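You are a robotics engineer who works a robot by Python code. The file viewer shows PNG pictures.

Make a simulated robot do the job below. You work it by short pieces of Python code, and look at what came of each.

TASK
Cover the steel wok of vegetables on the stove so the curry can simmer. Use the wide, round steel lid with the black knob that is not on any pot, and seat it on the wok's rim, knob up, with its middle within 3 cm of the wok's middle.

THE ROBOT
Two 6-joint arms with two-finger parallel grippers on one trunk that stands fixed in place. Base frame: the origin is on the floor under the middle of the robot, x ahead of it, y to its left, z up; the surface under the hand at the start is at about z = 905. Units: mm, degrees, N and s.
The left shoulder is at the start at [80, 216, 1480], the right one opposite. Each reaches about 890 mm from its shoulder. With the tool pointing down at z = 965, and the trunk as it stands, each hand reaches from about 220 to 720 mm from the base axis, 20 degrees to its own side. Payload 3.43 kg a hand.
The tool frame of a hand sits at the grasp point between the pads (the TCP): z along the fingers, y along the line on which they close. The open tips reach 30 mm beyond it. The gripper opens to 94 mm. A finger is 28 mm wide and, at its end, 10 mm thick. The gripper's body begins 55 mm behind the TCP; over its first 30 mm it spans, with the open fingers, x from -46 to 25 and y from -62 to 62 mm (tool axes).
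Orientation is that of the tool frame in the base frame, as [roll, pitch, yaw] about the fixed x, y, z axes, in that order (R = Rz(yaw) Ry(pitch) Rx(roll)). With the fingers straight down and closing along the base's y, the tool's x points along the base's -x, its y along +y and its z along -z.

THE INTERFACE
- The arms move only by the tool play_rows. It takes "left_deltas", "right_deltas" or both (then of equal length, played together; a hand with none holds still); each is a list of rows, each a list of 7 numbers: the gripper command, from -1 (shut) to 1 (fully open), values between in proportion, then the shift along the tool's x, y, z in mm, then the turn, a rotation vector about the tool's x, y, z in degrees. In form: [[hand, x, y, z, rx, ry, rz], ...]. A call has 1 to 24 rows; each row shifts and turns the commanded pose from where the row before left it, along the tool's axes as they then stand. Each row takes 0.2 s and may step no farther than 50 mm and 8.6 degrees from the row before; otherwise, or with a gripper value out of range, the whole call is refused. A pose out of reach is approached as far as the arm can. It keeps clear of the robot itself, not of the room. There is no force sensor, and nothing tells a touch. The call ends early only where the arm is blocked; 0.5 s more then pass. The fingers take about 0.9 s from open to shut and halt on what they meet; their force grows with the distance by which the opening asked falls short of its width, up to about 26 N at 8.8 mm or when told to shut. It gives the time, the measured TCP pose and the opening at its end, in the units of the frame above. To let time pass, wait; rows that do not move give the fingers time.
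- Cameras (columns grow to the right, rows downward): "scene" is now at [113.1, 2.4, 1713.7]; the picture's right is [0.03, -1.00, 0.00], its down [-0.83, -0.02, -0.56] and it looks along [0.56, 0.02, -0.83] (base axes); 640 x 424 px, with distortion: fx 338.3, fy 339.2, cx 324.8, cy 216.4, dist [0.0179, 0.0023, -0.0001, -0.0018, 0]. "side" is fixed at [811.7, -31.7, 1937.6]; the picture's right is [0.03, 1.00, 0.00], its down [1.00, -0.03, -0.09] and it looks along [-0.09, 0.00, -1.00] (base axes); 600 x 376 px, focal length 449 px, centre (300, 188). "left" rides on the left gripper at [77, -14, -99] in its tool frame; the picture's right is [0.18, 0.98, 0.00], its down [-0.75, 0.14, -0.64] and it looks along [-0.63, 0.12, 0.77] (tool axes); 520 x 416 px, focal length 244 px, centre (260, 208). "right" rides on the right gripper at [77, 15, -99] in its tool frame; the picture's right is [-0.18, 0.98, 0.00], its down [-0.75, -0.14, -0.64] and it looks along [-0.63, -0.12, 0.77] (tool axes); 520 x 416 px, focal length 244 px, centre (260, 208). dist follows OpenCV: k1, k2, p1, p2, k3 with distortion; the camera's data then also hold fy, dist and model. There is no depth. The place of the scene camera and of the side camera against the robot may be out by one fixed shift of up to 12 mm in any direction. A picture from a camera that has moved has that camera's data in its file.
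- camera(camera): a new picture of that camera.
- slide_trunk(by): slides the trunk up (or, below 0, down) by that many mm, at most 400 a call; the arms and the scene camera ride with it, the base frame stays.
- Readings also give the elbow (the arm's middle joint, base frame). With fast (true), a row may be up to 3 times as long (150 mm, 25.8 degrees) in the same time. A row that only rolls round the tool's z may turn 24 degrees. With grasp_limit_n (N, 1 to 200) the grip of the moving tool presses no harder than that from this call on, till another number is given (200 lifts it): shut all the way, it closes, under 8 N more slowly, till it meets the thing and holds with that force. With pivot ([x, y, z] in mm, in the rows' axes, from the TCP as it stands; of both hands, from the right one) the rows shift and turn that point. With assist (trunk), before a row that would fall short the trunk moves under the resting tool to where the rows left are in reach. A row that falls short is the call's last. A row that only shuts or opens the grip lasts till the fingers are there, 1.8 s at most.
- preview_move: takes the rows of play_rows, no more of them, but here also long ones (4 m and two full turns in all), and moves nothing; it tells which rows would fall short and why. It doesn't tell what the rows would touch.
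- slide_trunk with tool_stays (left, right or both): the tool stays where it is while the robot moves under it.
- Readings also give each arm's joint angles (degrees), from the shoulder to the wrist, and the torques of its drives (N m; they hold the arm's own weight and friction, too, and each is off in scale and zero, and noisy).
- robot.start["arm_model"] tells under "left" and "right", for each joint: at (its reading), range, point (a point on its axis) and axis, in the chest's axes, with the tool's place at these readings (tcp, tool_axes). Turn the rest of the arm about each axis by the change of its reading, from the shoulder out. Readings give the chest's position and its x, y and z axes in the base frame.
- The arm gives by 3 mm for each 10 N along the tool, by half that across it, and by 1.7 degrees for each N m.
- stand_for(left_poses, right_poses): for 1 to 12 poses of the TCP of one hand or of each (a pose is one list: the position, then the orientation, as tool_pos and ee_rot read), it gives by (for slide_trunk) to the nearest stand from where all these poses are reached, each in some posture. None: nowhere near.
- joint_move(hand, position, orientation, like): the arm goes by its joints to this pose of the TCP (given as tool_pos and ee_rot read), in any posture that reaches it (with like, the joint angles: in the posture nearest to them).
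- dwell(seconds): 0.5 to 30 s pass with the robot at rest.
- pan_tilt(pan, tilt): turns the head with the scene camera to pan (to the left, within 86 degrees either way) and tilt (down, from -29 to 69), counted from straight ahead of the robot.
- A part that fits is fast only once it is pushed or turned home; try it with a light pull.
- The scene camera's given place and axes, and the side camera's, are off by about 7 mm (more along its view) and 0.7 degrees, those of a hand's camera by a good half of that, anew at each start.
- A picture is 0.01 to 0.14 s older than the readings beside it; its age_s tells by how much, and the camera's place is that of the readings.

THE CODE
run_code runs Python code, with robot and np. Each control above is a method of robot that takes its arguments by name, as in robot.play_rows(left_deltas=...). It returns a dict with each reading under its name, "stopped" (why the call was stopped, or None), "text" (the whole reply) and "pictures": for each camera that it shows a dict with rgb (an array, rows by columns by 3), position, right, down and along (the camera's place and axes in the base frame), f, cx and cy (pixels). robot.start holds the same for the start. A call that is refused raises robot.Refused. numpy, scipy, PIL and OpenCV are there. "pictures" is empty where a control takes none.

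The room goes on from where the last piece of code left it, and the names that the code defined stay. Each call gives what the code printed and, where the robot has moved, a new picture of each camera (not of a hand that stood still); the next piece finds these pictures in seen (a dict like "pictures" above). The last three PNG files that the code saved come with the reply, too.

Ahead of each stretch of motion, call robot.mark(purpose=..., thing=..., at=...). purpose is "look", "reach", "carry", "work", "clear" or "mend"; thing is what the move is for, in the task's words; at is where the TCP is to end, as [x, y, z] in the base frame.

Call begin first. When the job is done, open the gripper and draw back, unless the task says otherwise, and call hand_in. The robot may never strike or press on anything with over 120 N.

Request:
begin()

```text
The code runs in /workdir/runs/start0.
time: 0.0
left_tool_pos: [683.4, 216.6, 1170.4]
left_ee_rot: [-180.0, 0.1, -179.9]
left_opening: 93.8
left_joint angles: [0.0, 49.6, 0.0, 65.7, 0.0, -115.2, 0.1]
left_joint torques: [-0.67, 33.39, 1.23, 3.43, 0.05, -0.39, -0.13]
left_elbow: [379.9, 216.8, 1276.3]
right_tool_pos: [682.9, -215.2, 1161.8]
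right_ee_rot: [180.0, 0.0, -179.9]
right_opening: 93.9
right_joint angles: [0.0, 49.0, 0.0, 65.5, 0.0, -114.4, -0.1]
right_joint torques: [1.31, 28.88, 1.04, 9.8, 0.14, 0.09, -0.05]
right_elbow: [378.7, -215.9, 1268.6]
trunk travel left (down, up): [-811.0, 29.0]
chest position: [1.9, -0.4, 1479.9]
chest axes: [[1.0, 0.0, -0.0004], [0.0, 1.0, 0.0], [0.0004, 0.0, 1.0]]
head pan, tilt: [1.6, 55.8]
at 0 s; pictures: scene, right, left, side
```

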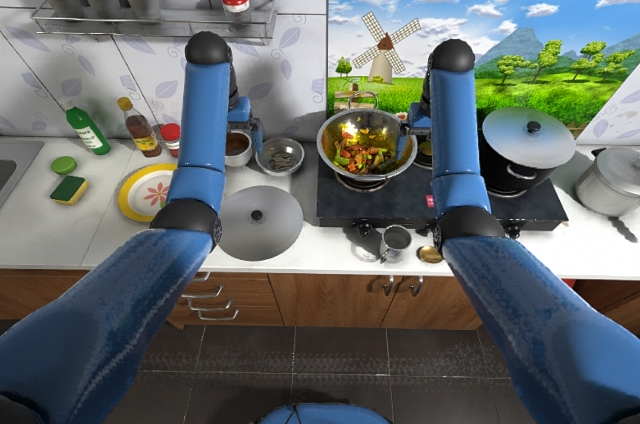

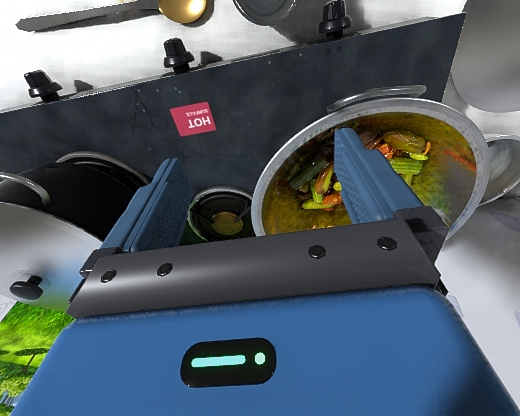

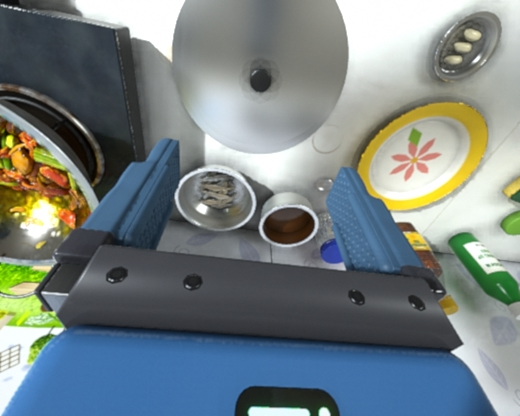

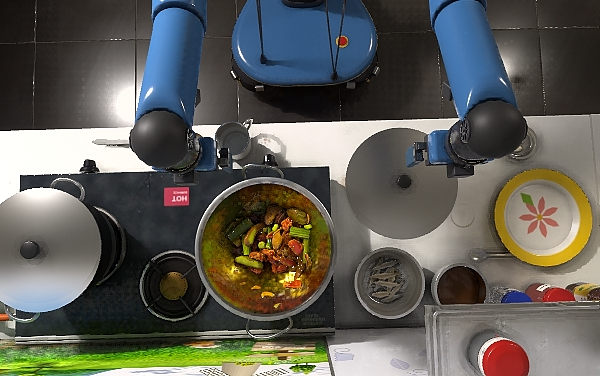

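```python
import cv2, json
from PIL import Image
S=robot.start
print(S.keys())
for k,p in S['pictures'].items():
    print(k,{a:(b if a!='rgb' else b.shape) for a,b in p.items()})
print(json.dumps(S['arm_model'],default=lambda x:np.array(x).tolist()))
def crop(img,box,s,name):
    im=Image.fromarray(img).crop(box); im=im.resize((im.width*s,im.height*s),Image.LANCZOS); im.save(name)
P=S['pictures']
crop(P['scene']['rgb'],(200,70,450,280),5,'a.png')
crop(P['side']['rgb'],(170,110,490,350),4,'b.png')
crop(P['left']['rgb'],(0,0,400,280),3,'c.png')
```

```text
dict_keys(['stopped', 'text', 'time', 'left_tool_pos', 'left_ee_rot', 'left_opening', 'left_joint angles', 'left_joint torques', 'left_elbow', 'right_tool_pos', 'right_ee_rot', 'right_opening', 'right_joint angles', 'right_joint torques', 'right_elbow', 'trunk travel left (down, up)', 'chest position', 'chest axes', 'head pan, tilt', 'pictures', 'arm_model'])
scene {'position': array([ 113.1,    2.4, 1713.7]), 'right': array([ 0.0284, -0.9996,  0.    ]), 'down': array([-0.8273, -0.0235, -0.5612]), 'along': array([ 0.561 ,  0.016 , -0.8277]), 'f': 338.3, 'cx': 324.8, 'cy': 216.4, 'fy': 339.2, 'dist': array([ 0.0179,  0.0023, -0.0001, -0.0018,  0.    ]), 'model': 'radial', 'age_s': 0.082, 'rgb': (424, 640, 3)}
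right {'position': array([ 605.1, -202.2, 1262.4]), 'right': array([ 1.825e-01,  9.832e-01, -3.000e-04]), 'down': array([ 0.7539, -0.1398,  0.6421]), 'along': array([ 0.6313, -0.1174, -0.7666]), 'f': 243.7, 'cx': 260.0, 'cy': 208.0, 'age_s': 0.076, 'rgb': (416, 520, 3)}
left {'position': array([ 605.5,  200.5, 1269.4]), 'right': array([-0.1843,  0.9829, -0.001 ]), 'down': array([0.7527, 0.1419, 0.6429]), 'along': array([ 0.632 ,  0.1177, -0.766 ]), 'f': 243.7, 'cx': 260.0, 'cy': 208.0, 'age_s': 0.078, 'rgb': (416, 520, 3)}
side {'position': array([ 811.7,  -31.7, 1937.6]), 'right': array([0.0293, 0.9996, 0.    ]), 'down': array([ 0.9954, -0.0291, -0.0913]), 'along': array([-0.0913,  0.0027, -0.9958]), 'f': 448.7, 'cx': 300.0, 'cy': 188.0, 'age_s': 0.069, 'rgb': (376, 600, 3)}
{"left": {"at": [0.0, 49.58, 0.0, 65.67, 0.03, -115.17, 0.09], "range": [[-107.0, 107.0], [-66.0, 124.0], [0.0, 0.0], [2.0, 147.0], [-164.0, 164.0], [-115.0, 115.0], [-172.0, 172.0]], "point": [[79.4, 215.6, 102.1], [79.5, 215.6, 0.2], [162.3, 215.6, -70.2], [379.5, 215.6, -206.5], [487.2, 215.6, -196.5], [682.5, 215.6, -104.4], [682.6, 215.6, -174.4]], "axis": [[-0.0004, 0.0, 1.0], [0.0, -1.0, 0.0], [0.0, 0.0, 0.0], [0.0, -1.0, 0.0], [-0.9043, 0.0, -0.4269], [-0.0002, -1.0, 0.0005], [-0.0018, 0.0005, 1.0]], "slides": [false, false, false, false, false, false, false], "tcp": [682.8, 215.5, -309.4], "tool_axes": [[-1.0, -0.0013, -0.0018], [-0.0013, 1.0, -0.0005], [0.0018, -0.0005, -1.0]]}, "right": {"at": [0.0, 48.98, 0.0, 65.48, -0.02, -114.45, -0.08], "range": [[-107.0, 107.0], [-66.0, 124.0], [0.0, 0.0], [2.0, 147.0], [-164.0, 164.0], [-115.0, 115.0], [-172.0, 172.0]], "point": [[79.4, -215.6, 102.1], [79.5, -215.6, 0.2], [161.5, -215.6, -71.1], [377.3, -215.6, -209.6], [485.1, -215.7, -201.2], [681.7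, -215.7, -111.7], [681.7, -215.7, -181.7]], "axis": [[0.0004, 0.0, -1.0], [-0.0001, -1.0, 0.0], [0.0, 0.0, 0.0], [-0.0001, -1.0, 0.0], [0.9101, -0.0001, 0.4144], [-0.0002, -1.0, 0.0004], [0.0006, -0.0004, -1.0]], "slides": [false, false, false, false, false, false, false], "tcp": [681.8, -215.7, -316.7], "tool_axes": [[-1.0, -0.0012, -0.0006], [-0.0012, 1.0, -0.0004], [0.0006, -0.0004, -1.0]]}}
at 0 s; pictures: a.png, b.png, c.png
```

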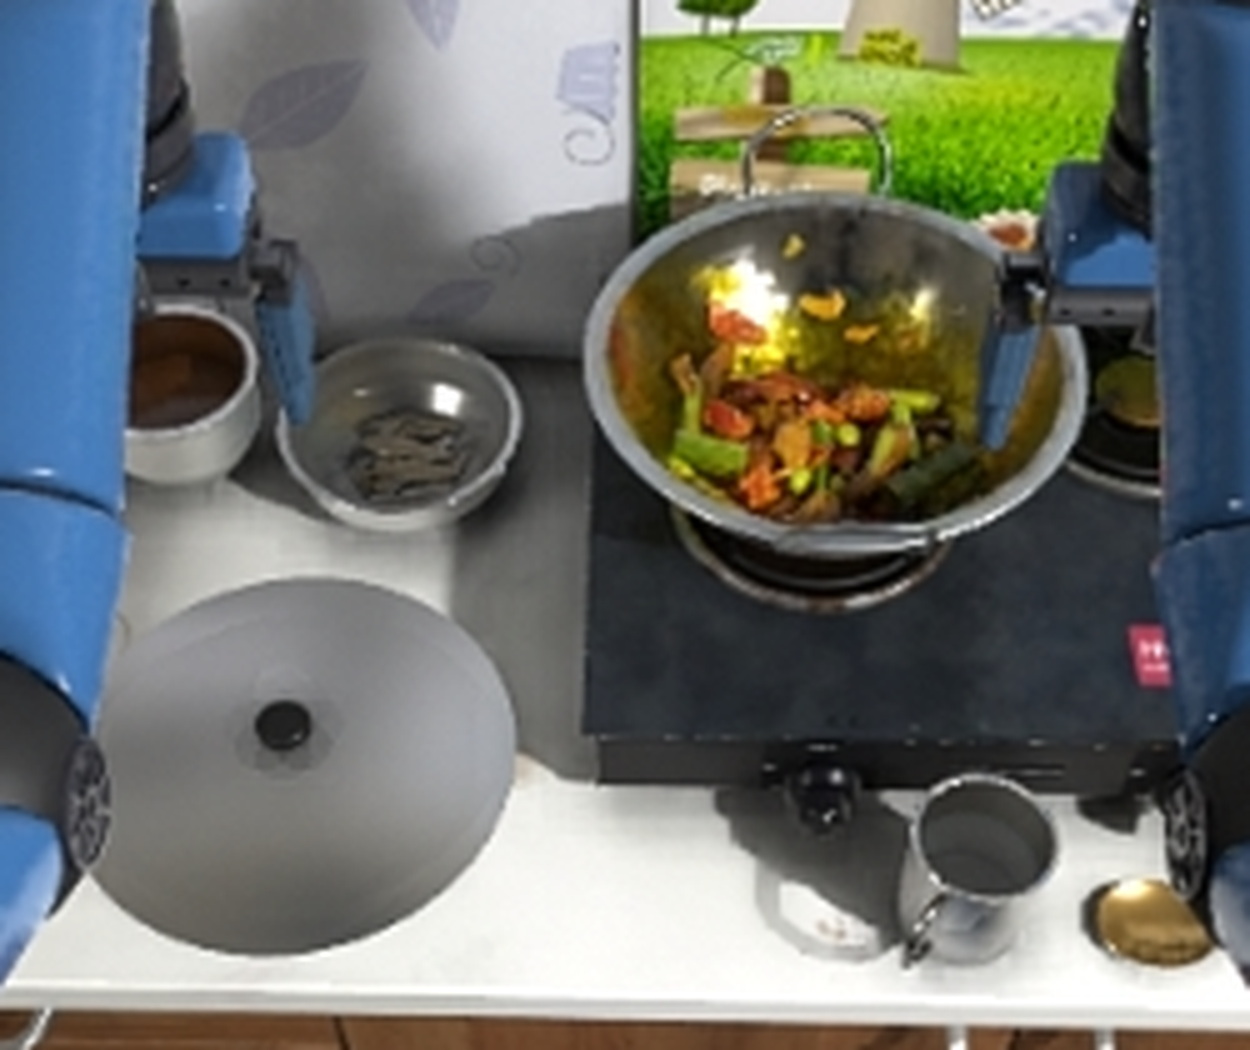

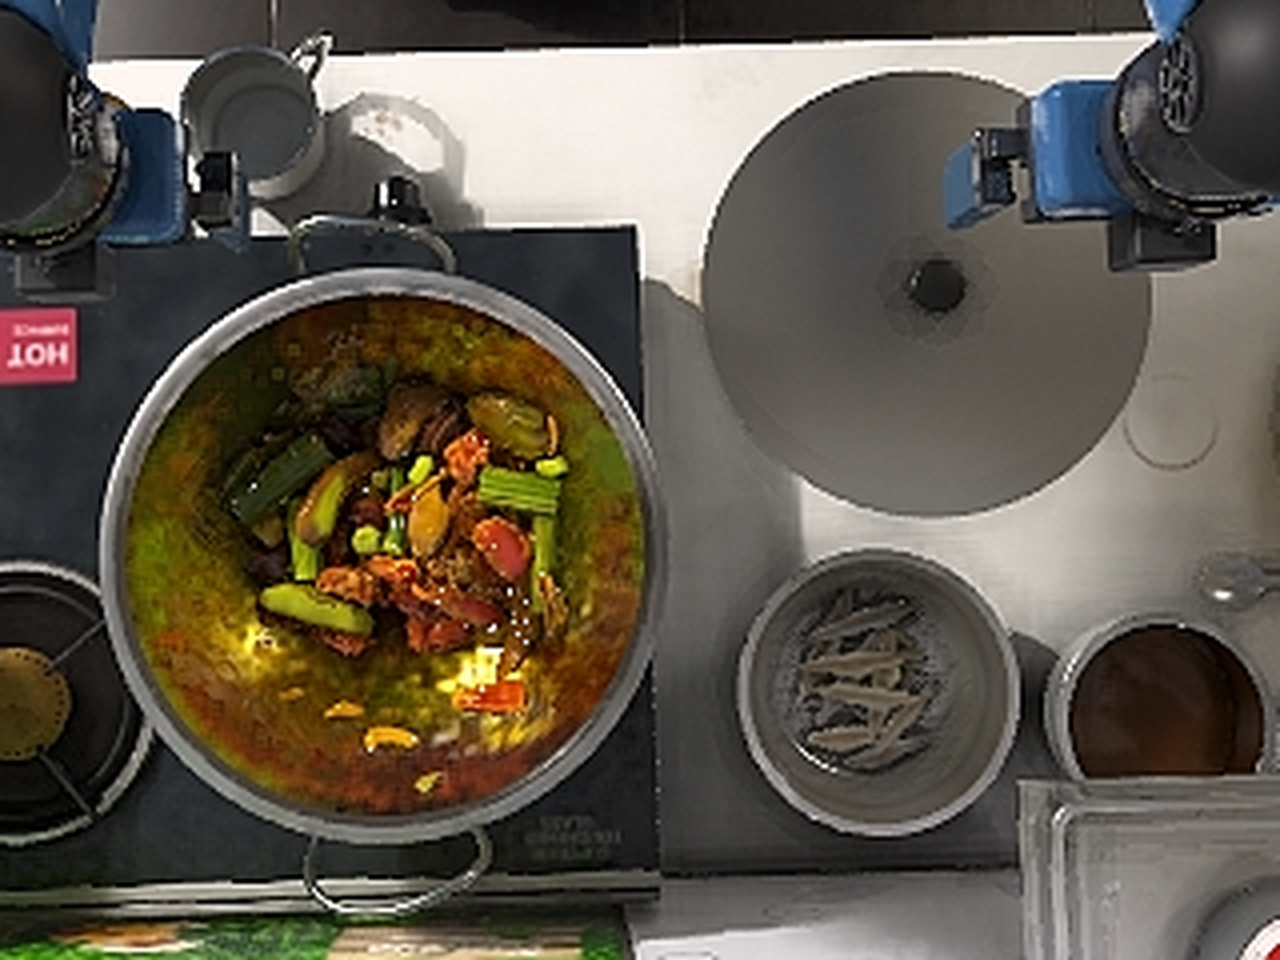

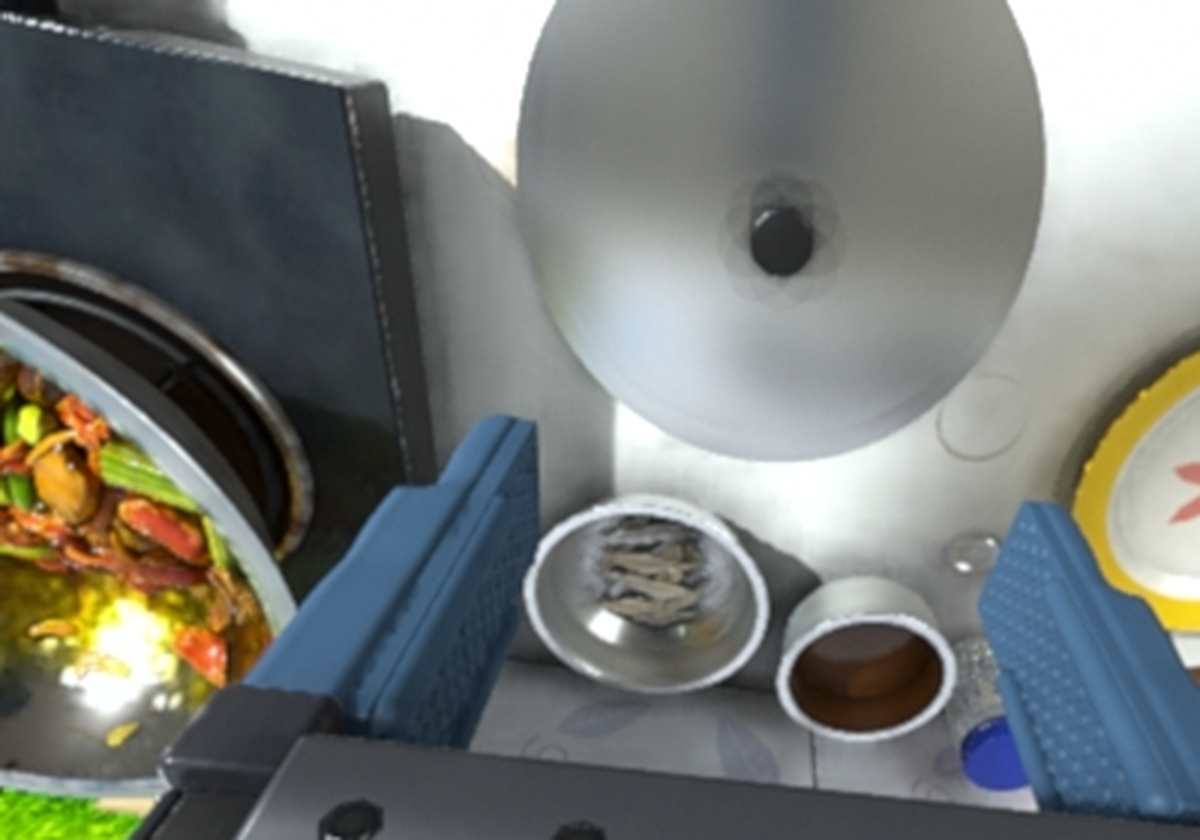

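```python
from scipy.optimize import least_squares
from scipy.spatial.transform import Rotation as Rot
def ray(p,u,v):
    fy=p.get('fy',p['f'])
    if 'dist' in p:
        K=np.array([[p['f'],0,p['cx']],[0,fy,p['cy']],[0,0,1]])
        x,y=cv2.undistortPoints(np.array([[[u,v]]],float),K,np.array(p['dist']))[0,0]
    else: x,y=(u-p['cx'])/p['f'],(v-p['cy'])/fy
    d=np.array(p['along'])+x*np.array(p['right'])+y*np.array(p['down'])
    return np.array(p['position']),d/np.linalg.norm(d)
def onz(p,u,v,z):
    o,d=ray(p,u,v); return o+d*(z-o[2])/d[2]
def proj(p,X):
    X=np.atleast_2d(X)-np.array(p['position'])
    c=np.stack([X@p['right'],X@p['down'],X@p['along']],1)
    K=np.array([[p['f'],0,p['cx']],[0,p.get('fy',p['f']),p['cy']],[0,0,1]])
    return cv2.projectPoints(c,np.zeros(3),np.zeros(3),K,np.array(p.get('dist',np.zeros(5)),float))[0][:,0]
def tri(rs):
    A=np.zeros((3,3));b=np.zeros(3)
    for o,d in rs:
        M=np.eye(3)-np.outer(d,d);A+=M;b+=M@o
    X=np.linalg.solve(A,b)
    return X,[np.linalg.norm(np.cross(X-o,d)) for o,d in rs]
sc=lambda x,y:(200+x/5,70+y/5)
sd=lambda x,y:(170+x/4,110+y/4)
lf=lambda x,y:(x/3,y/3)
print('knob',tri([ray(P['scene'],*sc(284,723)),ray(P['side'],*sd(938,286)),ray(P['left'],*lf(781,243))]))
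lid={'scene':[sc(*q) for q in [(320,576),(420,598),(490,660),(516,745),(490,830),(400,918),(260,955),(150,928),(100,880),(130,650),(200,599)]],
'side':[sd(*q) for q in [(925,70),(800,107),(725,195),(703,295),(740,420),(830,496),(930,518),(1050,480),(1130,385),(1152,295)]],
'left':[lf(*q) for q in [(555,2),(525,95),(517,190),(540,305),(610,395),(700,448),(785,461),(880,440),(970,365),(1030,255),(1045,160),(1030,65),(1005,2)]]}
wok={'scene':[sc(*q) for q in [(583,360),(620,270),(710,212),(820,192),(930,207),(1087,390),(1050,470),(980,520),(720,530),(630,455)]],
'side':[sd(*q) for q in [(385,267),(230,312),(130,430),(101,555),(135,690),(230,795),(385,841),(540,793),(635,685),(668,550),(635,420),(540,315)]]}
def fitc(pts,PP,z=None):
    def res(q):
        zz=q[3] if z is None else z
        return np.concatenate([[np.linalg.norm(onz(PP[k],*uv,zz)[:2]-q[:2])-q[2] for uv in v] for k,v in pts.items()])
    r=least_squares(res,[700,0,130,950]); return r.x.round(1),np.abs(r.fun).max().round(1)
print('lid',fitc(lid,P))
for k in lid: print(k,fitc({k:lid[k]},P,907))
print('wok',fitc(wok,P))
for z in (1060,1080,1100):
  for k in wok: print(z,k,fitc({k:wok[k]},P,z))
crop(P['right']['rgb'],(230,60,520,270),4,'a.png')
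crop(P['left']['rgb'],(220,40,300,120),10,'b.png')
crop(P['scene']['rgb'],(235,195,280,240),16,'c.png')
```

```text
knob (array([699.92934271, 224.51343474, 849.22753212]), [np.float64(4.923515552768568), np.float64(4.0546890856159346), np.float64(7.394128603428814)])
lid (array([ 548.6,  -82.3,  279.3, 1393.2]), np.float64(72.3))
scene (array([641.7, 207.1, 127.9, 950. ]), np.float64(1.9))
side (array([712.4, 205.4, 129.4, 950. ]), np.float64(1.3))
left (array([678.9, 213.2, 114.6, 950. ]), np.float64(2.9))
wok (array([ 846.4, -100.1,  144. , 1024.6]), np.float64(6.7))
1060 scene (array([808.5, -93.5, 137.4, 950. ]), np.float64(4.8))
1060 side (array([845.1, -98.6, 137.7, 950. ]), np.float64(1.1))
1080 scene (array([787.2, -90.5, 133.2, 950. ]), np.float64(4.7))
1080 side (array([844.3, -97. , 134.5, 950. ]), np.float64(1.1))
1100 scene (array([765.9, -87.6, 129. , 950. ]), np.float64(4.5))
1100 side (array([843.5, -95.5, 131.4, 950. ]), np.float64(1.1))
at 0 s; pictures: a.png, b.png, c.png
```

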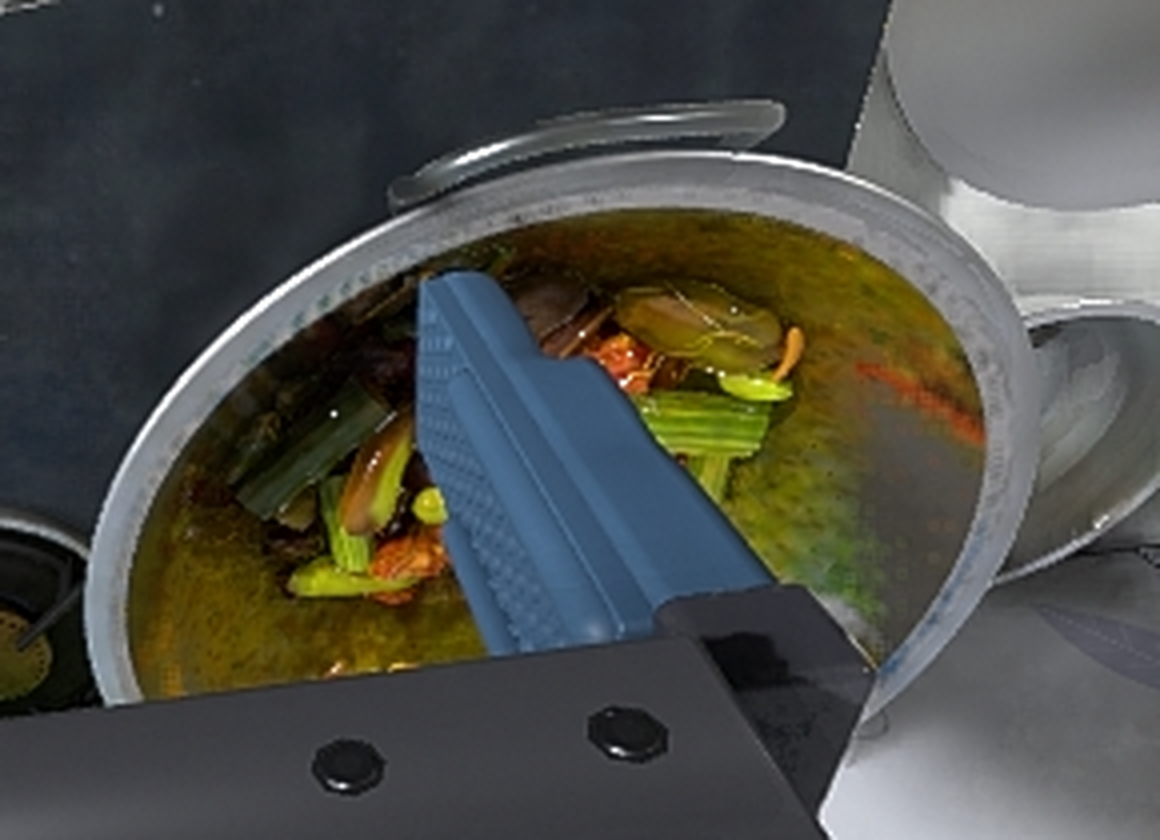

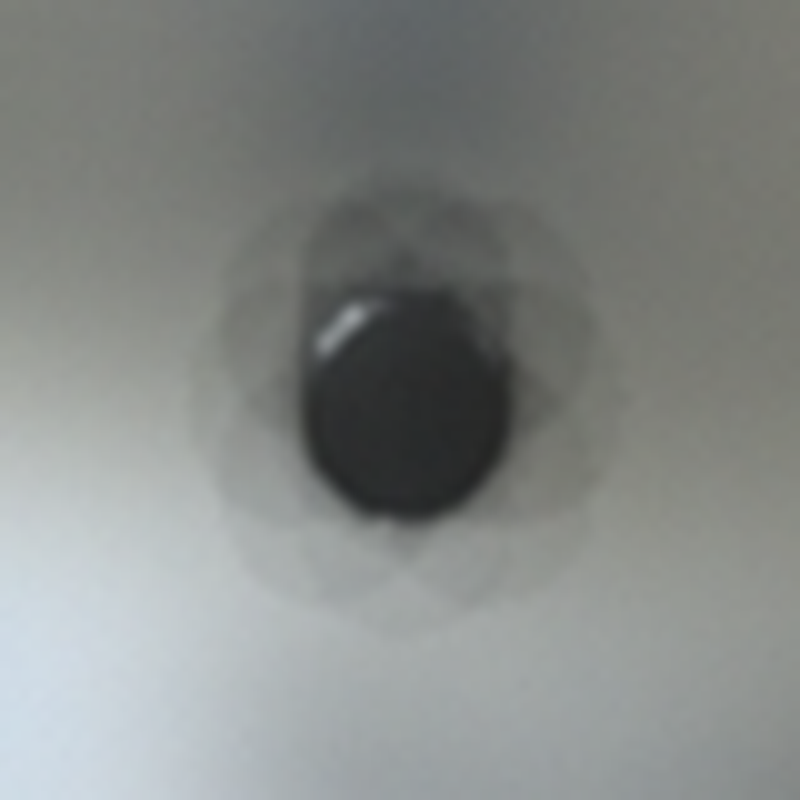

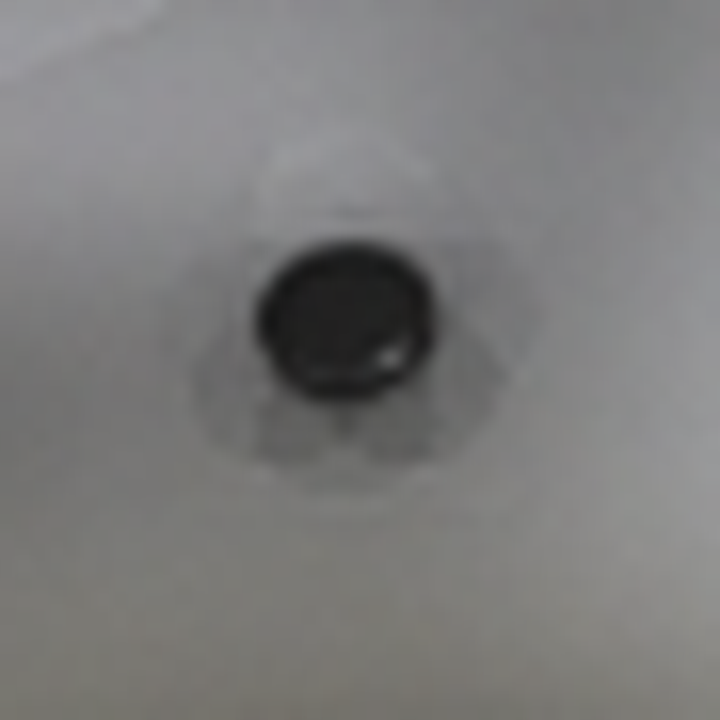

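```python
def fitc(pts,PP,z=None,q0=[700,200,140,820]):
    def res(q):
        zz=q[3] if z is None else z
        return np.concatenate([[np.linalg.norm(onz(PP[k],*uv,zz)[:2]-q[:2])-q[2] for uv in v] for k,v in pts.items()])
    r=least_squares(res,q0); return r.x.round(1),np.abs(r.fun).max().round(1)
print('lid',fitc(lid,P))
for z in (790,810,830):
  for k in lid: print(z,k,fitc({k:lid[k]},P,z))
rt=lambda x,y:(230+x/4,60+y/4)
wok['right']=[rt(*q) for q in [(100,700),(84,600),(110,490),(200,365),(300,275),(400,218),(550,167),(700,150),(850,172),(950,225),(1015,310),(1040,420),(1020,530),(970,620),(885,710)]]
wok['left']=[lf(*q) for q in [(2,312),(100,375),(200,468),(270,555),(297,610),(150,797),(60,793),(3,783)]]
print('wok',fitc(wok,P,q0=[846,-100,144,1020]))
for z in (1000,1020,1040):
  for k in wok: print(z,k,fitc({k:wok[k]},P,z,q0=[846,-100,144,1020]))
for k in wok: print(k,fitc({k:wok[k]},P,None,q0=[846,-100,144,1020]))
print('stove corner',tri([ray(P['scene'],*sc(585,738)),ray(P['side'],*sd(636,227)),ray(P['left'],*lf(347,90)),ray(P['right'],465,14)]))
print('bowl',fitc({'scene':[sc(*q) for q in [(400,338),(522,420),(470,500),(385,528),(277,440),(330,355)]],'side':[sd(*q) for q in [(880,548),(1020,690),(880,835),(737,690)]],'left':[lf(*q) for q in [(640,495),(770,600),(660,692),(524,590)]]},P,q0=[900,200,80,870]))
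```

```text
lid (array([700. , 222.7, 141. , 820.5]), np.float64(9.0))
790 scene (array([718.3, 236.8, 146.5, 820. ]), np.float64(2.2))
790 side (array([701.1, 232.3, 144.1, 820. ]), np.float64(1.5))
790 left (array([702.6, 217.2, 151.6, 820. ]), np.float64(3.9))
810 scene (array([705.2, 231.7, 143.3, 820. ]), np.float64(2.1))
810 side (array([703.1, 227.7, 141.6, 820. ]), np.float64(1.5))
810 left (array([698.5, 216.5, 145.3, 820. ]), np.float64(3.7))
830 scene (array([692.1, 226.6, 140.1, 820. ]), np.float64(2.1))
830 side (array([705. , 223.1, 139.1, 820. ]), np.float64(1.4))
830 left (array([694.5, 215.8, 139. , 820. ]), np.float64(3.6))
wok (array([ 843.8, -106.2,  145.2, 1026.4]), np.float64(10.0))
1000 scene (array([ 872.3, -102.3,  150. , 1020. ]), np.float64(5.3))
1000 side (array([ 847.3, -103.1,  147.1, 1020. ]), np.float64(1.2))
1000 right (array([ 860.5, -101.1,  159.2, 1020. ]), np.float64(1.2))
1000 left (array([ 872.2, -148.9,  165. , 1020. ]), np.float64(1.2))
1020 scene (array([ 851. ,  -99.3,  145.8, 1020. ]), np.float64(5.1))
1020 side (array([ 846.6, -101.6,  144. , 1020. ]), np.float64(1.2))
1020 right (array([ 841.1, -108.8,  147.1, 1020. ]), np.float64(1.1))
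1020 left (array([ 852.4, -122.9,  152.7, 1020. ]), np.float64(1.1))
1040 scene (array([ 829.7,  -96.4,  141.6, 1020. ]), np.float64(5.0))
1040 side (array([ 845.8, -100.1,  140.8, 1020. ]), np.float64(1.1))
1040 right (array([ 821.6, -116.5,  135. , 1020. ]), np.float64(1.1))
1040 left (array([ 832.6,  -97. ,  140.5, 1020. ]), np.float64(1.0))
scene (array([ 113.1,    2.4,    0. , 1713.7]), np.float64(0.0))
side (array([ 811.7,  -31.7,    0. , 1937.6]), np.float64(0.0))
right (array([ 605.1, -202.2,    0. , 1262.4]), np.float64(0.0))
left (array([ 605.5,  200.5,    0. , 1269.4]), np.float64(0.0))
stove corner (array([662.90641857,  36.42290131, 896.55448318]), [np.float64(4.415400016479915), np.float64(6.716321178178162), np.float64(6.747106574013288), np.float64(5.573037684004534)])
bowl (array([939.8, 175.5,  86. , 864.9]), np.float64(8.0))
at 0 s; pictures: none, as the robot has not moved
```

```python
def pose_R(rpy): return Rot.from_euler('xyz',rpy,degrees=True).as_matrix()
def toolR(tilt,yaw):
    R0=np.diag([-1.,1,-1])
    return Rot.from_euler('z',yaw,degrees=True).as_matrix()@Rot.from_euler('y',-tilt,degrees=True).as_matrix()@R0
def rpy(R): return Rot.from_matrix(R).as_euler('xyz',degrees=True)
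print(toolR(35,0)[:,2])
def pz(g,tilt,yaw,off=18):
    R=toolR(tilt,yaw); return list(np.array(g)-off*R[:,2])+list(rpy(R))
for t in (25,30,35,40,45,50,55):
    for h,y1,y2 in (('right',35,8),('left',0,-23)):
        try:
            r=robot.stand_for(**{h+'_poses':[pz([700,222,842],t,y1),pz([700,222,1100],t,y1),pz([845,-104,1100],t,y2),pz([845,-104,1050],t,y2)]})
            print(h,t,r['text'].replace('\n',' ')[:150])
        except Exception as e: print(h,t,e)
print('far handle',tri([ray(P['scene'],*sc(820,107)),ray(P['side'],*sd(398,912))]))
print('near handle',tri([ray(P['scene'],*sc(835,540)),ray(P['side'],*sd(372,222)),ray(P['right'],*rt(585,125))]))
crop(P['right']['rgb'],(0,250,70,330),10,'a.png')
crop(P['right']['rgb'],(60,110,460,300),3,'b.png')
crop(P['left']['rgb'],(40,120,460,300),3,'c.png')
```

```text
[ 0.57357644  0.         -0.81915204]
right 25 by: None
left 25 by: None
right 30 by: None
left 30 by: None
right 35 by: None
left 35 by: None
right 40 by: None
left 40 by: None
right 45 by: None
left 45 by: None
right 50 by: -300.0
left 50 by: None
right 55 by: -300.0
left 55 by: -300.0
far handle (array([1014.50175443,  -93.70925642, 1068.7404274 ]), [np.float64(1.4620410857655202), np.float64(1.4620410857655497)])
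near handle (array([ 685.03933572, -102.01503883, 1036.96529196]), [np.float64(13.908273302806744), np.float64(3.877825550683796), np.float64(12.01333738702245)])
at 0 s; pictures: scene, side, a.png, b.png, c.png
```

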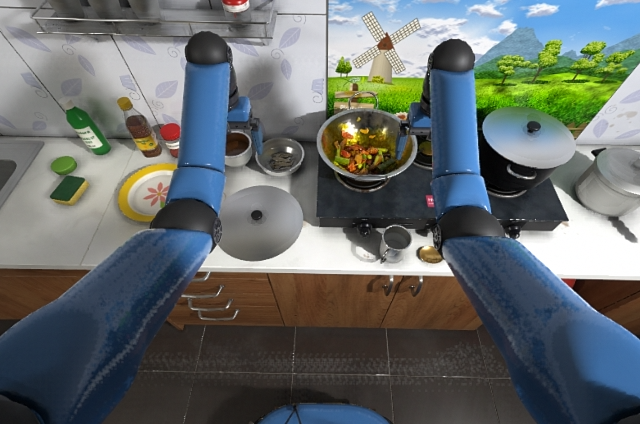

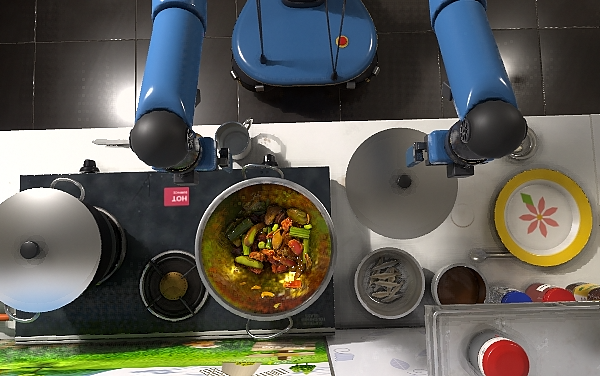

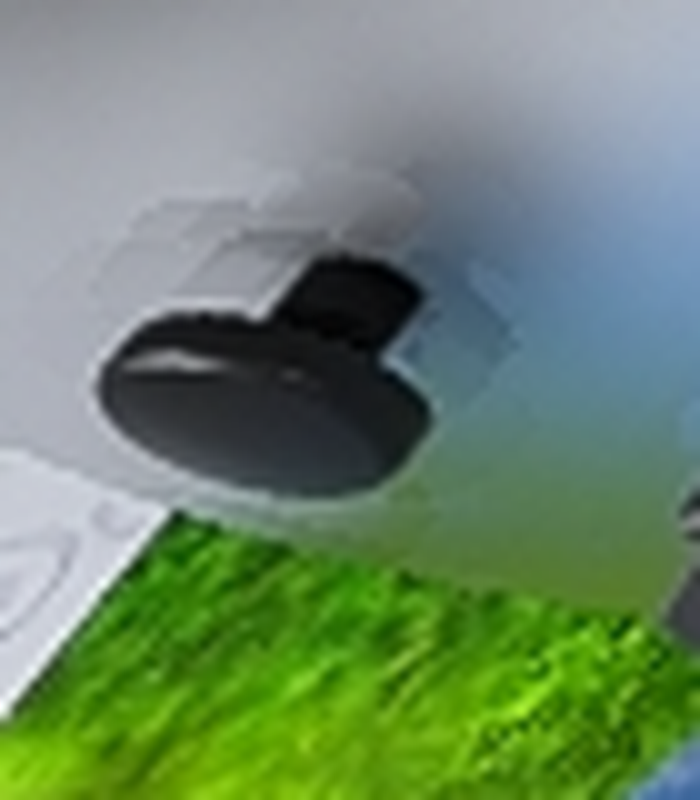

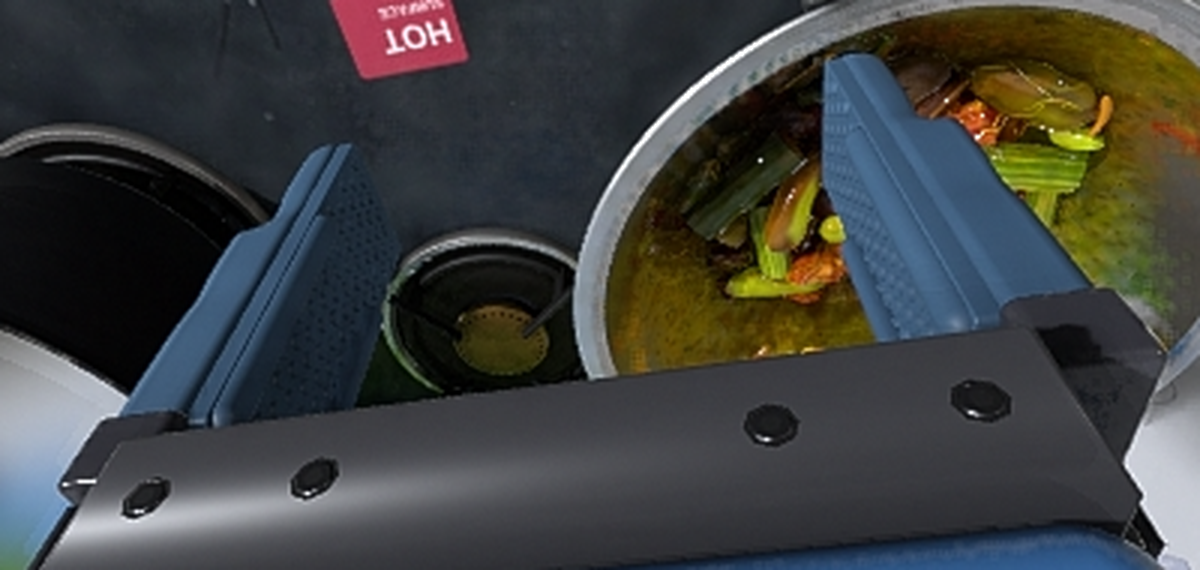

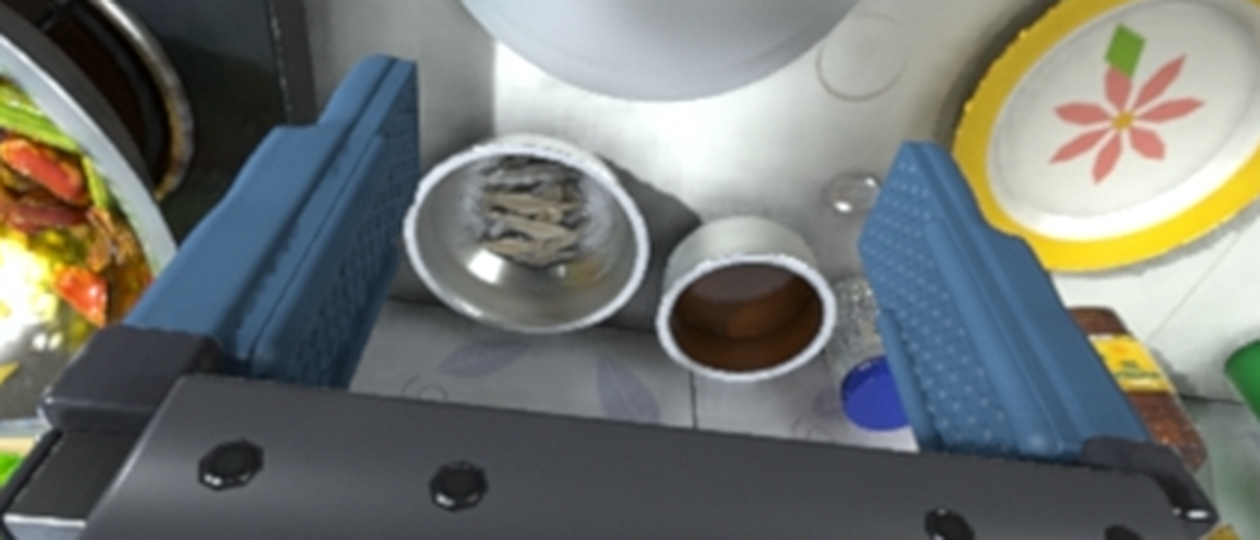

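```python
AM=S['arm_model']
def fk(h,q,chest=np.array([1.9,-0.4,1479.9]),pts=False):
    m=AM[h]; R=np.eye(3); t=np.zeros(3); out=[]
    for i in range(7):
        a=np.array(m['axis'][i],float); p=np.array(m['point'][i],float)
        out.append(R@p+t+chest)
        if np.linalg.norm(a)<.5: continue
        Ri=Rot.from_rotvec(a/np.linalg.norm(a)*np.radians(q[i]-m['at'][i])).as_matrix()
        t=t+R@(p-Ri@p); R=R@Ri
    X=R@np.array(m['tcp'])+t+chest; RR=R@np.array(m['tool_axes']).T
    return (X,RR,out) if pts else (X,RR)
def ik(h,X,R,dz=0,q0=None):
    m=AM[h]; idx=[0,1,3,4,5,6]; q0=np.array(m['at'] if q0 is None else q0,float)
    lo=np.array([m['range'][i][0] for i in idx]);hi=np.array([m['range'][i][1] for i in idx])
    def res(v):
        q=np.zeros(7);q[idx]=v; x,r=fk(h,q,np.array([1.9,-0.4,1479.9+dz]))
        return np.r_[x-X,Rot.from_matrix(r@R.T).as_rotvec()*500]
    r=least_squares(res,np.clip(q0[idx],lo+.01,hi-.01),bounds=(lo,hi)); q=np.zeros(7);q[idx]=r.x
    return q.round(1),round(np.linalg.norm(r.fun),1)
for h,y1,y2,ts in (('right',35,8,(30,35,40,45)),('left',0,-23,(45,50,55))):
  for t in ts:
    for dz in (-200,-250,-300):
        o=[]
        for g,y in (([700,222,842],y1),([845,-104,1100],y2),([845,-104,1050],y2)):
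            p=pz(g,t,y); q,e=ik(h,np.array(p[:3]),pose_R(p[3:]),dz); o.append((q[3],e))
        print(h,t,dz,[(float(a),float(b)) for a,b in o])
def row_to(X0,R0,X1,R1,g):
    return [g]+list(R0.T@(np.array(X1)-X0))+list(Rot.from_matrix(R0.T@R1).as_rotvec(degrees=True))
for h,t,g,y in (('right',35,[845,-104,1050],8),('right',40,[845,-104,1050],8),('right',35,[700,222,842],35),('left',50,[845,-104,1050],-23)):
    p=pz(g,t,y)
    r=robot.preview_move(**{h+'_deltas':[row_to(np.array(S[h+'_tool_pos']),pose_R(S[h+'_ee_rot']),p[:3],pose_R(p[3:]),1)]})
    print(h,t,g,r['text'])
    print(robot.stand_for(**{h+'_poses':[p]})['text'])
# finger outline
for h,pts in (('right',[(60+826/3,110+62/3),(60+822/3,110+185/3),(60+880/3,110+340/3)]),('left',[(40+903/3,120+145/3),(40+860/3,120+243/3),(40+920/3,120+450/3)])):
    X0=np.array(S[h+'_tool_pos']);R0=pose_R(S[h+'_ee_rot'])
    for uv in pts:
        o,d=ray(P[h],*uv); o=R0.T@(o-X0); d=R0.T@d; print(h,(o+d*(47-o[1])/d[1]).round(1))
for h,pts in (('right',[(60+352/3,110+146/3),(60+402/3,110+245/3)]),('left',[(40+416/3,120+63/3),(40+419/3,120+180/3)])):
    X0=np.array(S[h+'_tool_pos']);R0=pose_R(S[h+'_ee_rot'])
    for uv in pts:
        o,d=ray(P[h],*uv); o=R0.T@(o-X0); d=R0.T@d; print(h,(o+d*(-47-o[1])/d[1]).round(1))
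```

```text
right 30 -200 [(12.5, 7.1), (42.8, 0.0), (42.2, 0.0)]
right 30 -250 [(30.9, 0.0), (40.8, 0.0), (42.8, 0.0)]
right 30 -300 [(41.4, 0.0), (35.9, 0.0), (40.8, 0.0)]
right 35 -200 [(25.2, 0.0), (52.0, 0.0), (51.2, 0.0)]
right 35 -250 [(41.2, 0.0), (51.0, 0.0), (52.0, 0.0)]
right 35 -300 [(49.4, 0.0), (47.8, 0.0), (51.0, 0.0)]
right 40 -200 [(35.6, 0.0), (59.1, 0.0), (57.9, 0.0)]
right 40 -250 [(47.8, 0.0), (58.5, 0.0), (59.1, 0.0)]
right 40 -300 [(55.3, 0.0), (56.3, 0.0), (58.5, 0.0)]
right 45 -200 [(41.3, 0.0), (64.7, 0.0), (63.2, 0.0)]
right 45 -250 [(52.5, 0.0), (64.6, 0.0), (64.7, 0.0)]
right 45 -300 [(59.8, 0.0), (63.0, 0.0), (64.6, 0.0)]
left 45 -200 [(88.5, 0.0), (35.5, 0.0), (32.3, 0.0)]
left 45 -250 [(94.9, 0.0), (35.3, 0.0), (35.5, 0.0)]
left 45 -300 [(100.0, 0.0), (31.7, 0.0), (35.3, 0.0)]
left 50 -200 [(89.5, 0.0), (44.4, 0.0), (41.4, 0.0)]
left 50 -250 [(96.2, 0.0), (44.9, 0.0), (44.4, 0.0)]
left 50 -300 [(101.6, 0.0), (43.1, 0.0), (44.9, 0.0)]
left 55 -200 [(89.8, 0.0), (50.4, 0.0), (47.2, 0.0)]
left 55 -250 [(96.9, 0.0), (51.5, 0.0), (50.4, 0.0)]
left 55 -300 [(102.7, 0.0), (50.6, 0.0), (51.5, 0.0)]
right 35 [845, -104, 1050] right hand would fall short: row 1 (row 1: the arm is stretched; short by 11.0 mm and 2.0 degrees; the last pose is in reach with the trunk moved by -50.0 mm; with assist the robot looks for a place from which the rows are in reach)
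by: -200.0
right 40 [845, -104, 1050] every row is in reach
by: -200.0
right 35 [700, 222, 842] right hand would fall short: row 1 (row 1: the arm is stretched; short by 163.0 mm and 15.0 degrees; the last pose is in reach with the trunk moved by -200.0 mm; with assist the robot looks for a place from which the rows are in reach)
by: -600.0
left 50 [845, -104, 1050] left hand would fall short: row 1 (row 1: the arm is stretched; short by 58.0 mm and 9.0 degrees; the last pose is in reach with the trunk moved by -100.0 mm; with assist the robot looks for a place from which the rows are in reach)
by: None
right [11.7 47.  42.2]
right [-19.   47.   44.7]
right [-24.1  47.   -1.8]
left [10.8 47.  31.4]
left [-14.5  47.   30.5]
left [-17.3  47.  -23.4]
right [ 18.7 -47.   26.7]
right [ -7.3 -47.   29.1]
left [ 17.7 -47.   17.9]
left [ -6.1 -47.   17.5]
at 0 s; pictures: scene, side
```

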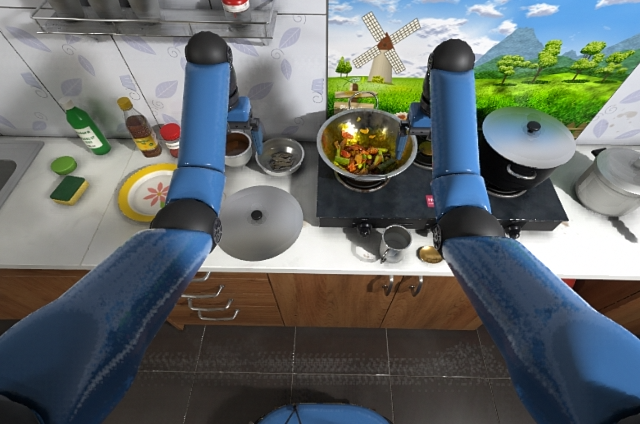

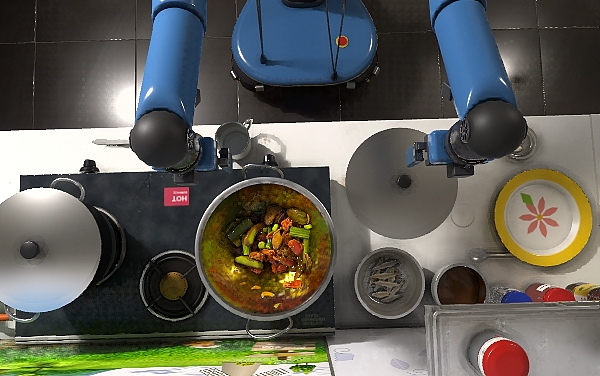

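```python
from scipy.spatial.transform import Slerp
def ease(n):
    t=np.arange(1,n+1)/n; return 0.5-0.5*np.cos(np.pi*t)
def rows_from(X0,R0,poses,gs):
    rows=[];X,R=np.array(X0,float),R0
    for (X1,R1),g in zip(poses,gs):
        rows.append([float(v) for v in row_to(X,R,X1,R1,g)]);X,R=np.array(X1,float),R1
    return rows
def line(X0,R0,X1,R1,n):
    sl=Slerp([0,1],Rot.from_matrix([R0,R1]))
    return [(np.array(X0)+(np.array(X1)-np.array(X0))*s,sl(min(s,1)).as_matrix()) for s in ease(n)]
def chk(rows):
    a=np.array(rows); return len(a),np.linalg.norm(a[:,1:4],axis=1).max().round(1),np.linalg.norm(a[:,4:],axis=1).max().round(1)
DZ=-280
RG=toolR(33,35); knob=np.array([700,222,845.])
pre=knob-90*RG[:,2]
XR0,RR0=np.array(S['right_tool_pos']),pose_R(S['right_ee_rot'])
XL0,RL0=np.array(S['left_tool_pos']),pose_R(S['left_ee_rot'])
n=15
pr=line(XR0,RR0,pre-[0,0,DZ],RG,n); pl=line(XL0,RL0,[585,500,1295],toolR(28,29),n)
rr=rows_from(XR0,RR0,pr,np.linspace(1,0.35,n)); rl=rows_from(XL0,RL0,pl,[1]*n)
print(pre,chk(rr),chk(rl))
for h,pp in (('right',pr),('left',pl)):
    q=None
    for X,R in pp[::2]:
        q,e=ik(h,X,R,0,q); print(h,X.round(),q,e)
print(robot.preview_move(left_deltas=rl,right_deltas=rr)['text'])
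```

```text
[659.8472039  193.88470949 920.48035112] (15, np.float64(43.0), np.float64(5.0)) (15, np.float64(34.0), np.float64(4.2))
right [ 683. -211. 1162.] [-5.000e-01  4.850e+01  0.000e+00  6.620e+01  1.000e-01 -1.144e+02
  0.000e+00] 0.0
right [ 681. -176. 1165.] [  -3.5   46.8    0.    70.1    1.  -113.9    0.6] 0.0
right [ 677. -113. 1171.] [  -9.2   44.7    0.    75.     2.  -111.6    1.5] 0.0
right [ 673.  -32. 1179.] [ -16.6   43.5    0.    77.9    2.3 -106.7    2.1] 0.0
right [ 668.   53. 1187.] [-24.   43.9   0.   77.2   1.8 -99.4   2.1] 0.0
right [ 664.  126. 1194.] [-30.2  45.6   0.   73.6   0.9 -91.5   1.4] 0.0
right [ 661.  176. 1199.] [-34.1  47.5   0.   69.4   0.1 -85.3   0.7] 0.0
right [ 660.  194. 1200.] [-35.4  48.3   0.   67.5  -0.2 -82.9   0.4] 0.0
left [ 682.  220. 1172.] [ 4.00e-01  4.93e+01  0.00e+00  6.61e+01 -1.00e-01 -1.15e+02 -0.00e+00] 2.9
left [ 674.  244. 1182.] [   2.5   47.8    0.    70.2   -0.7 -115.    -0. ] 11.0
left [ 659.  287. 1202.] [   6.7   45.2    0.    77.5   -1.6 -115.    -0.2] 21.6
left [ 639.  343. 1226.] [  12.3   42.6    0.    86.1   -2.1 -115.    -0.6] 27.8
left [ 619.  402. 1252.] [  18.6   41.1    0.    93.5   -1.9 -115.    -0.9] 26.8
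left [ 601.  453. 1274.] [  24.3   41.     0.    98.4   -1.  -115.    -0.8] 20.5
left [ 589.  488. 1290.] [ 2.82e+01  4.16e+01  0.00e+00  1.01e+02 -1.00e-01 -1.15e+02 -5.00e-01] 13.9
left [ 585.  500. 1295.] [  29.6   41.9    0.   101.7    0.3 -115.    -0.4] 11.0
left hand would fall short: row 2, 3, 4, 5, 6, 7 (row 2: joint 5 at its end (1 is at the shoulder); short by 11.0 mm and 1.0 degrees; no clear posture reaches the last pose from here; it does with the tool turned by [13.0, -5.0, 5.0] degrees about the base axes; with assist the robot looks for a place from which the rows are in reach)
at 0 s; pictures: scene, side
```

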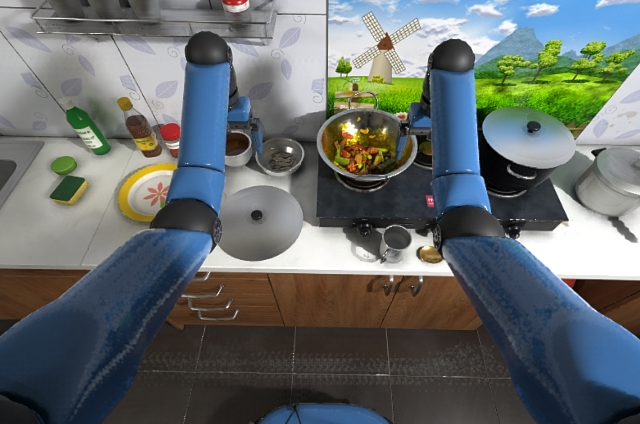

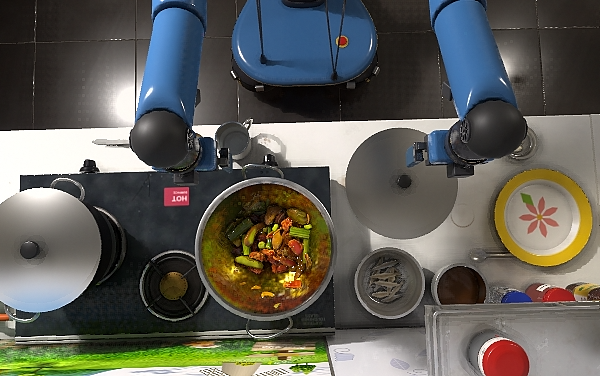

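```python
qa=np.array(AM['left']['at']); qb=np.array([30,47,0,88,0,-107,0.])
Xa,Ra=fk('left',qa)
pl=[]
for s in ease(n):
    X,R=fk('left',qa+(qb-qa)*s); pl.append((X-Xa+XL0,R))
rl=rows_from(XL0,RL0,pl,[1]*n)
print(pl[-1][0],pl[-1][1][:,2],chk(rl))
print(robot.preview_move(left_deltas=rl,right_deltas=rr)['text'])
```

```text
[ 632.03958521  535.34754537 1277.45589611] [ 0.4069423   0.23471839 -0.88278465] (15, np.float64(36.3), np.float64(4.3))
every row is in reach
at 0 s; pictures: scene, side
```

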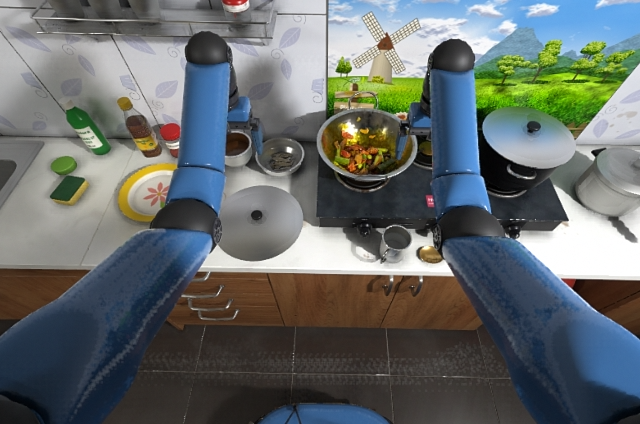

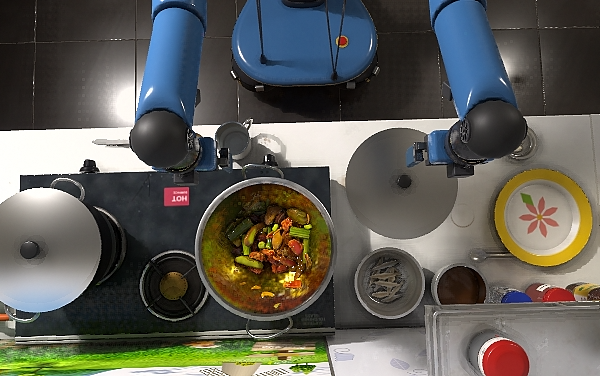

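```python
robot.mark(purpose="reach",thing="steel lid with the black knob",at=[float(v) for v in pre])
r1=robot.play_rows(left_deltas=rl,right_deltas=rr)
print(r1['text'])
P1={c:robot.camera(camera=c)['pictures'][c] for c in ('right','left','side','scene')}
if r1['stopped'] is None and np.linalg.norm(np.array(r1['right_tool_pos'])-(pre-[0,0,DZ]))<10:
    r2=robot.slide_trunk(by=DZ); print(r2['text'])
Image.fromarray(P1['right']['rgb']).resize((1040,832),Image.LANCZOS).save('a.png')
```

```text
time: 3.9
left_tool_pos: [633.1, 534.7, 1275.3]
left_ee_rot: [-180.0, 27.9, -150.1]
left_opening: 93.8
left_joint angles: [29.9, 47.0, 0.0, 87.7, 0.0, -106.7, 0.0]
left_joint torques: [-1.06, 32.45, 1.25, 3.31, 0.03, 0.07, -0.14]
left_elbow: [331.1, 356.9, 1259.9]
right_tool_pos: [659.8, 195.7, 1199.5]
right_ee_rot: [-179.6, 33.1, -145.0]
right_opening: 69.1
right_joint angles: [-35.5, 48.5, 0.0, 67.4, -0.5, -82.8, 0.4]
right_joint torques: [1.01, 29.81, 0.78, 11.29, 0.03, 1.15, -0.05]
right_elbow: [320.1, -46.4, 1267.9]
left joints allow a turn about the tool's z of: [170.0, -170.0]
right joints allow a turn about the tool's z of: [170.0, -170.0]
trunk travel left (down, up): [-811.0, 29.0]
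chest position: [1.9, -0.1, 1479.9]
chest axes: [[1.0, 0.0, -0.0003], [0.0, 1.0, -0.0002], [0.0003, 0.0002, 1.0]]
head pan, tilt: [1.6, 55.8]
time: 7.9
left_tool_pos: [633.9, 533.1, 996.4]
left_ee_rot: [-180.0, 27.9, -150.1]
left_opening: 93.8
left_joint angles: [29.9, 46.9, 0.0, 87.7, 0.0, -106.6, 0.0]
left_joint torques: [-0.76, 31.09, 1.19, 3.47, 0.05, 0.13, -0.13]
left_elbow: [331.6, 357.7, 982.3]
right_tool_pos: [658.9, 194.5, 921.4]
right_ee_rot: [-179.6, 33.1, -145.0]
right_opening: 63.0
right_joint angles: [-35.5, 48.5, 0.0, 67.3, -0.5, -82.6, 0.4]
right_joint torques: [0.99, 29.61, 0.83, 10.94, 0.14, 1.09, -0.06]
right_elbow: [323.6, -45.8, 988.7]
trunk travel left (down, up): [-531.0, 309.0]
chest position: [0.5, -0.3, 1201.4]
chest axes: [[1.0, 0.0, 0.0001], [0.0, 1.0, 0.0], [-0.0001, 0.0, 1.0]]
head pan, tilt: [1.6, 55.8]
at 8 s; pictures: scene, right, left, side, a.png
```

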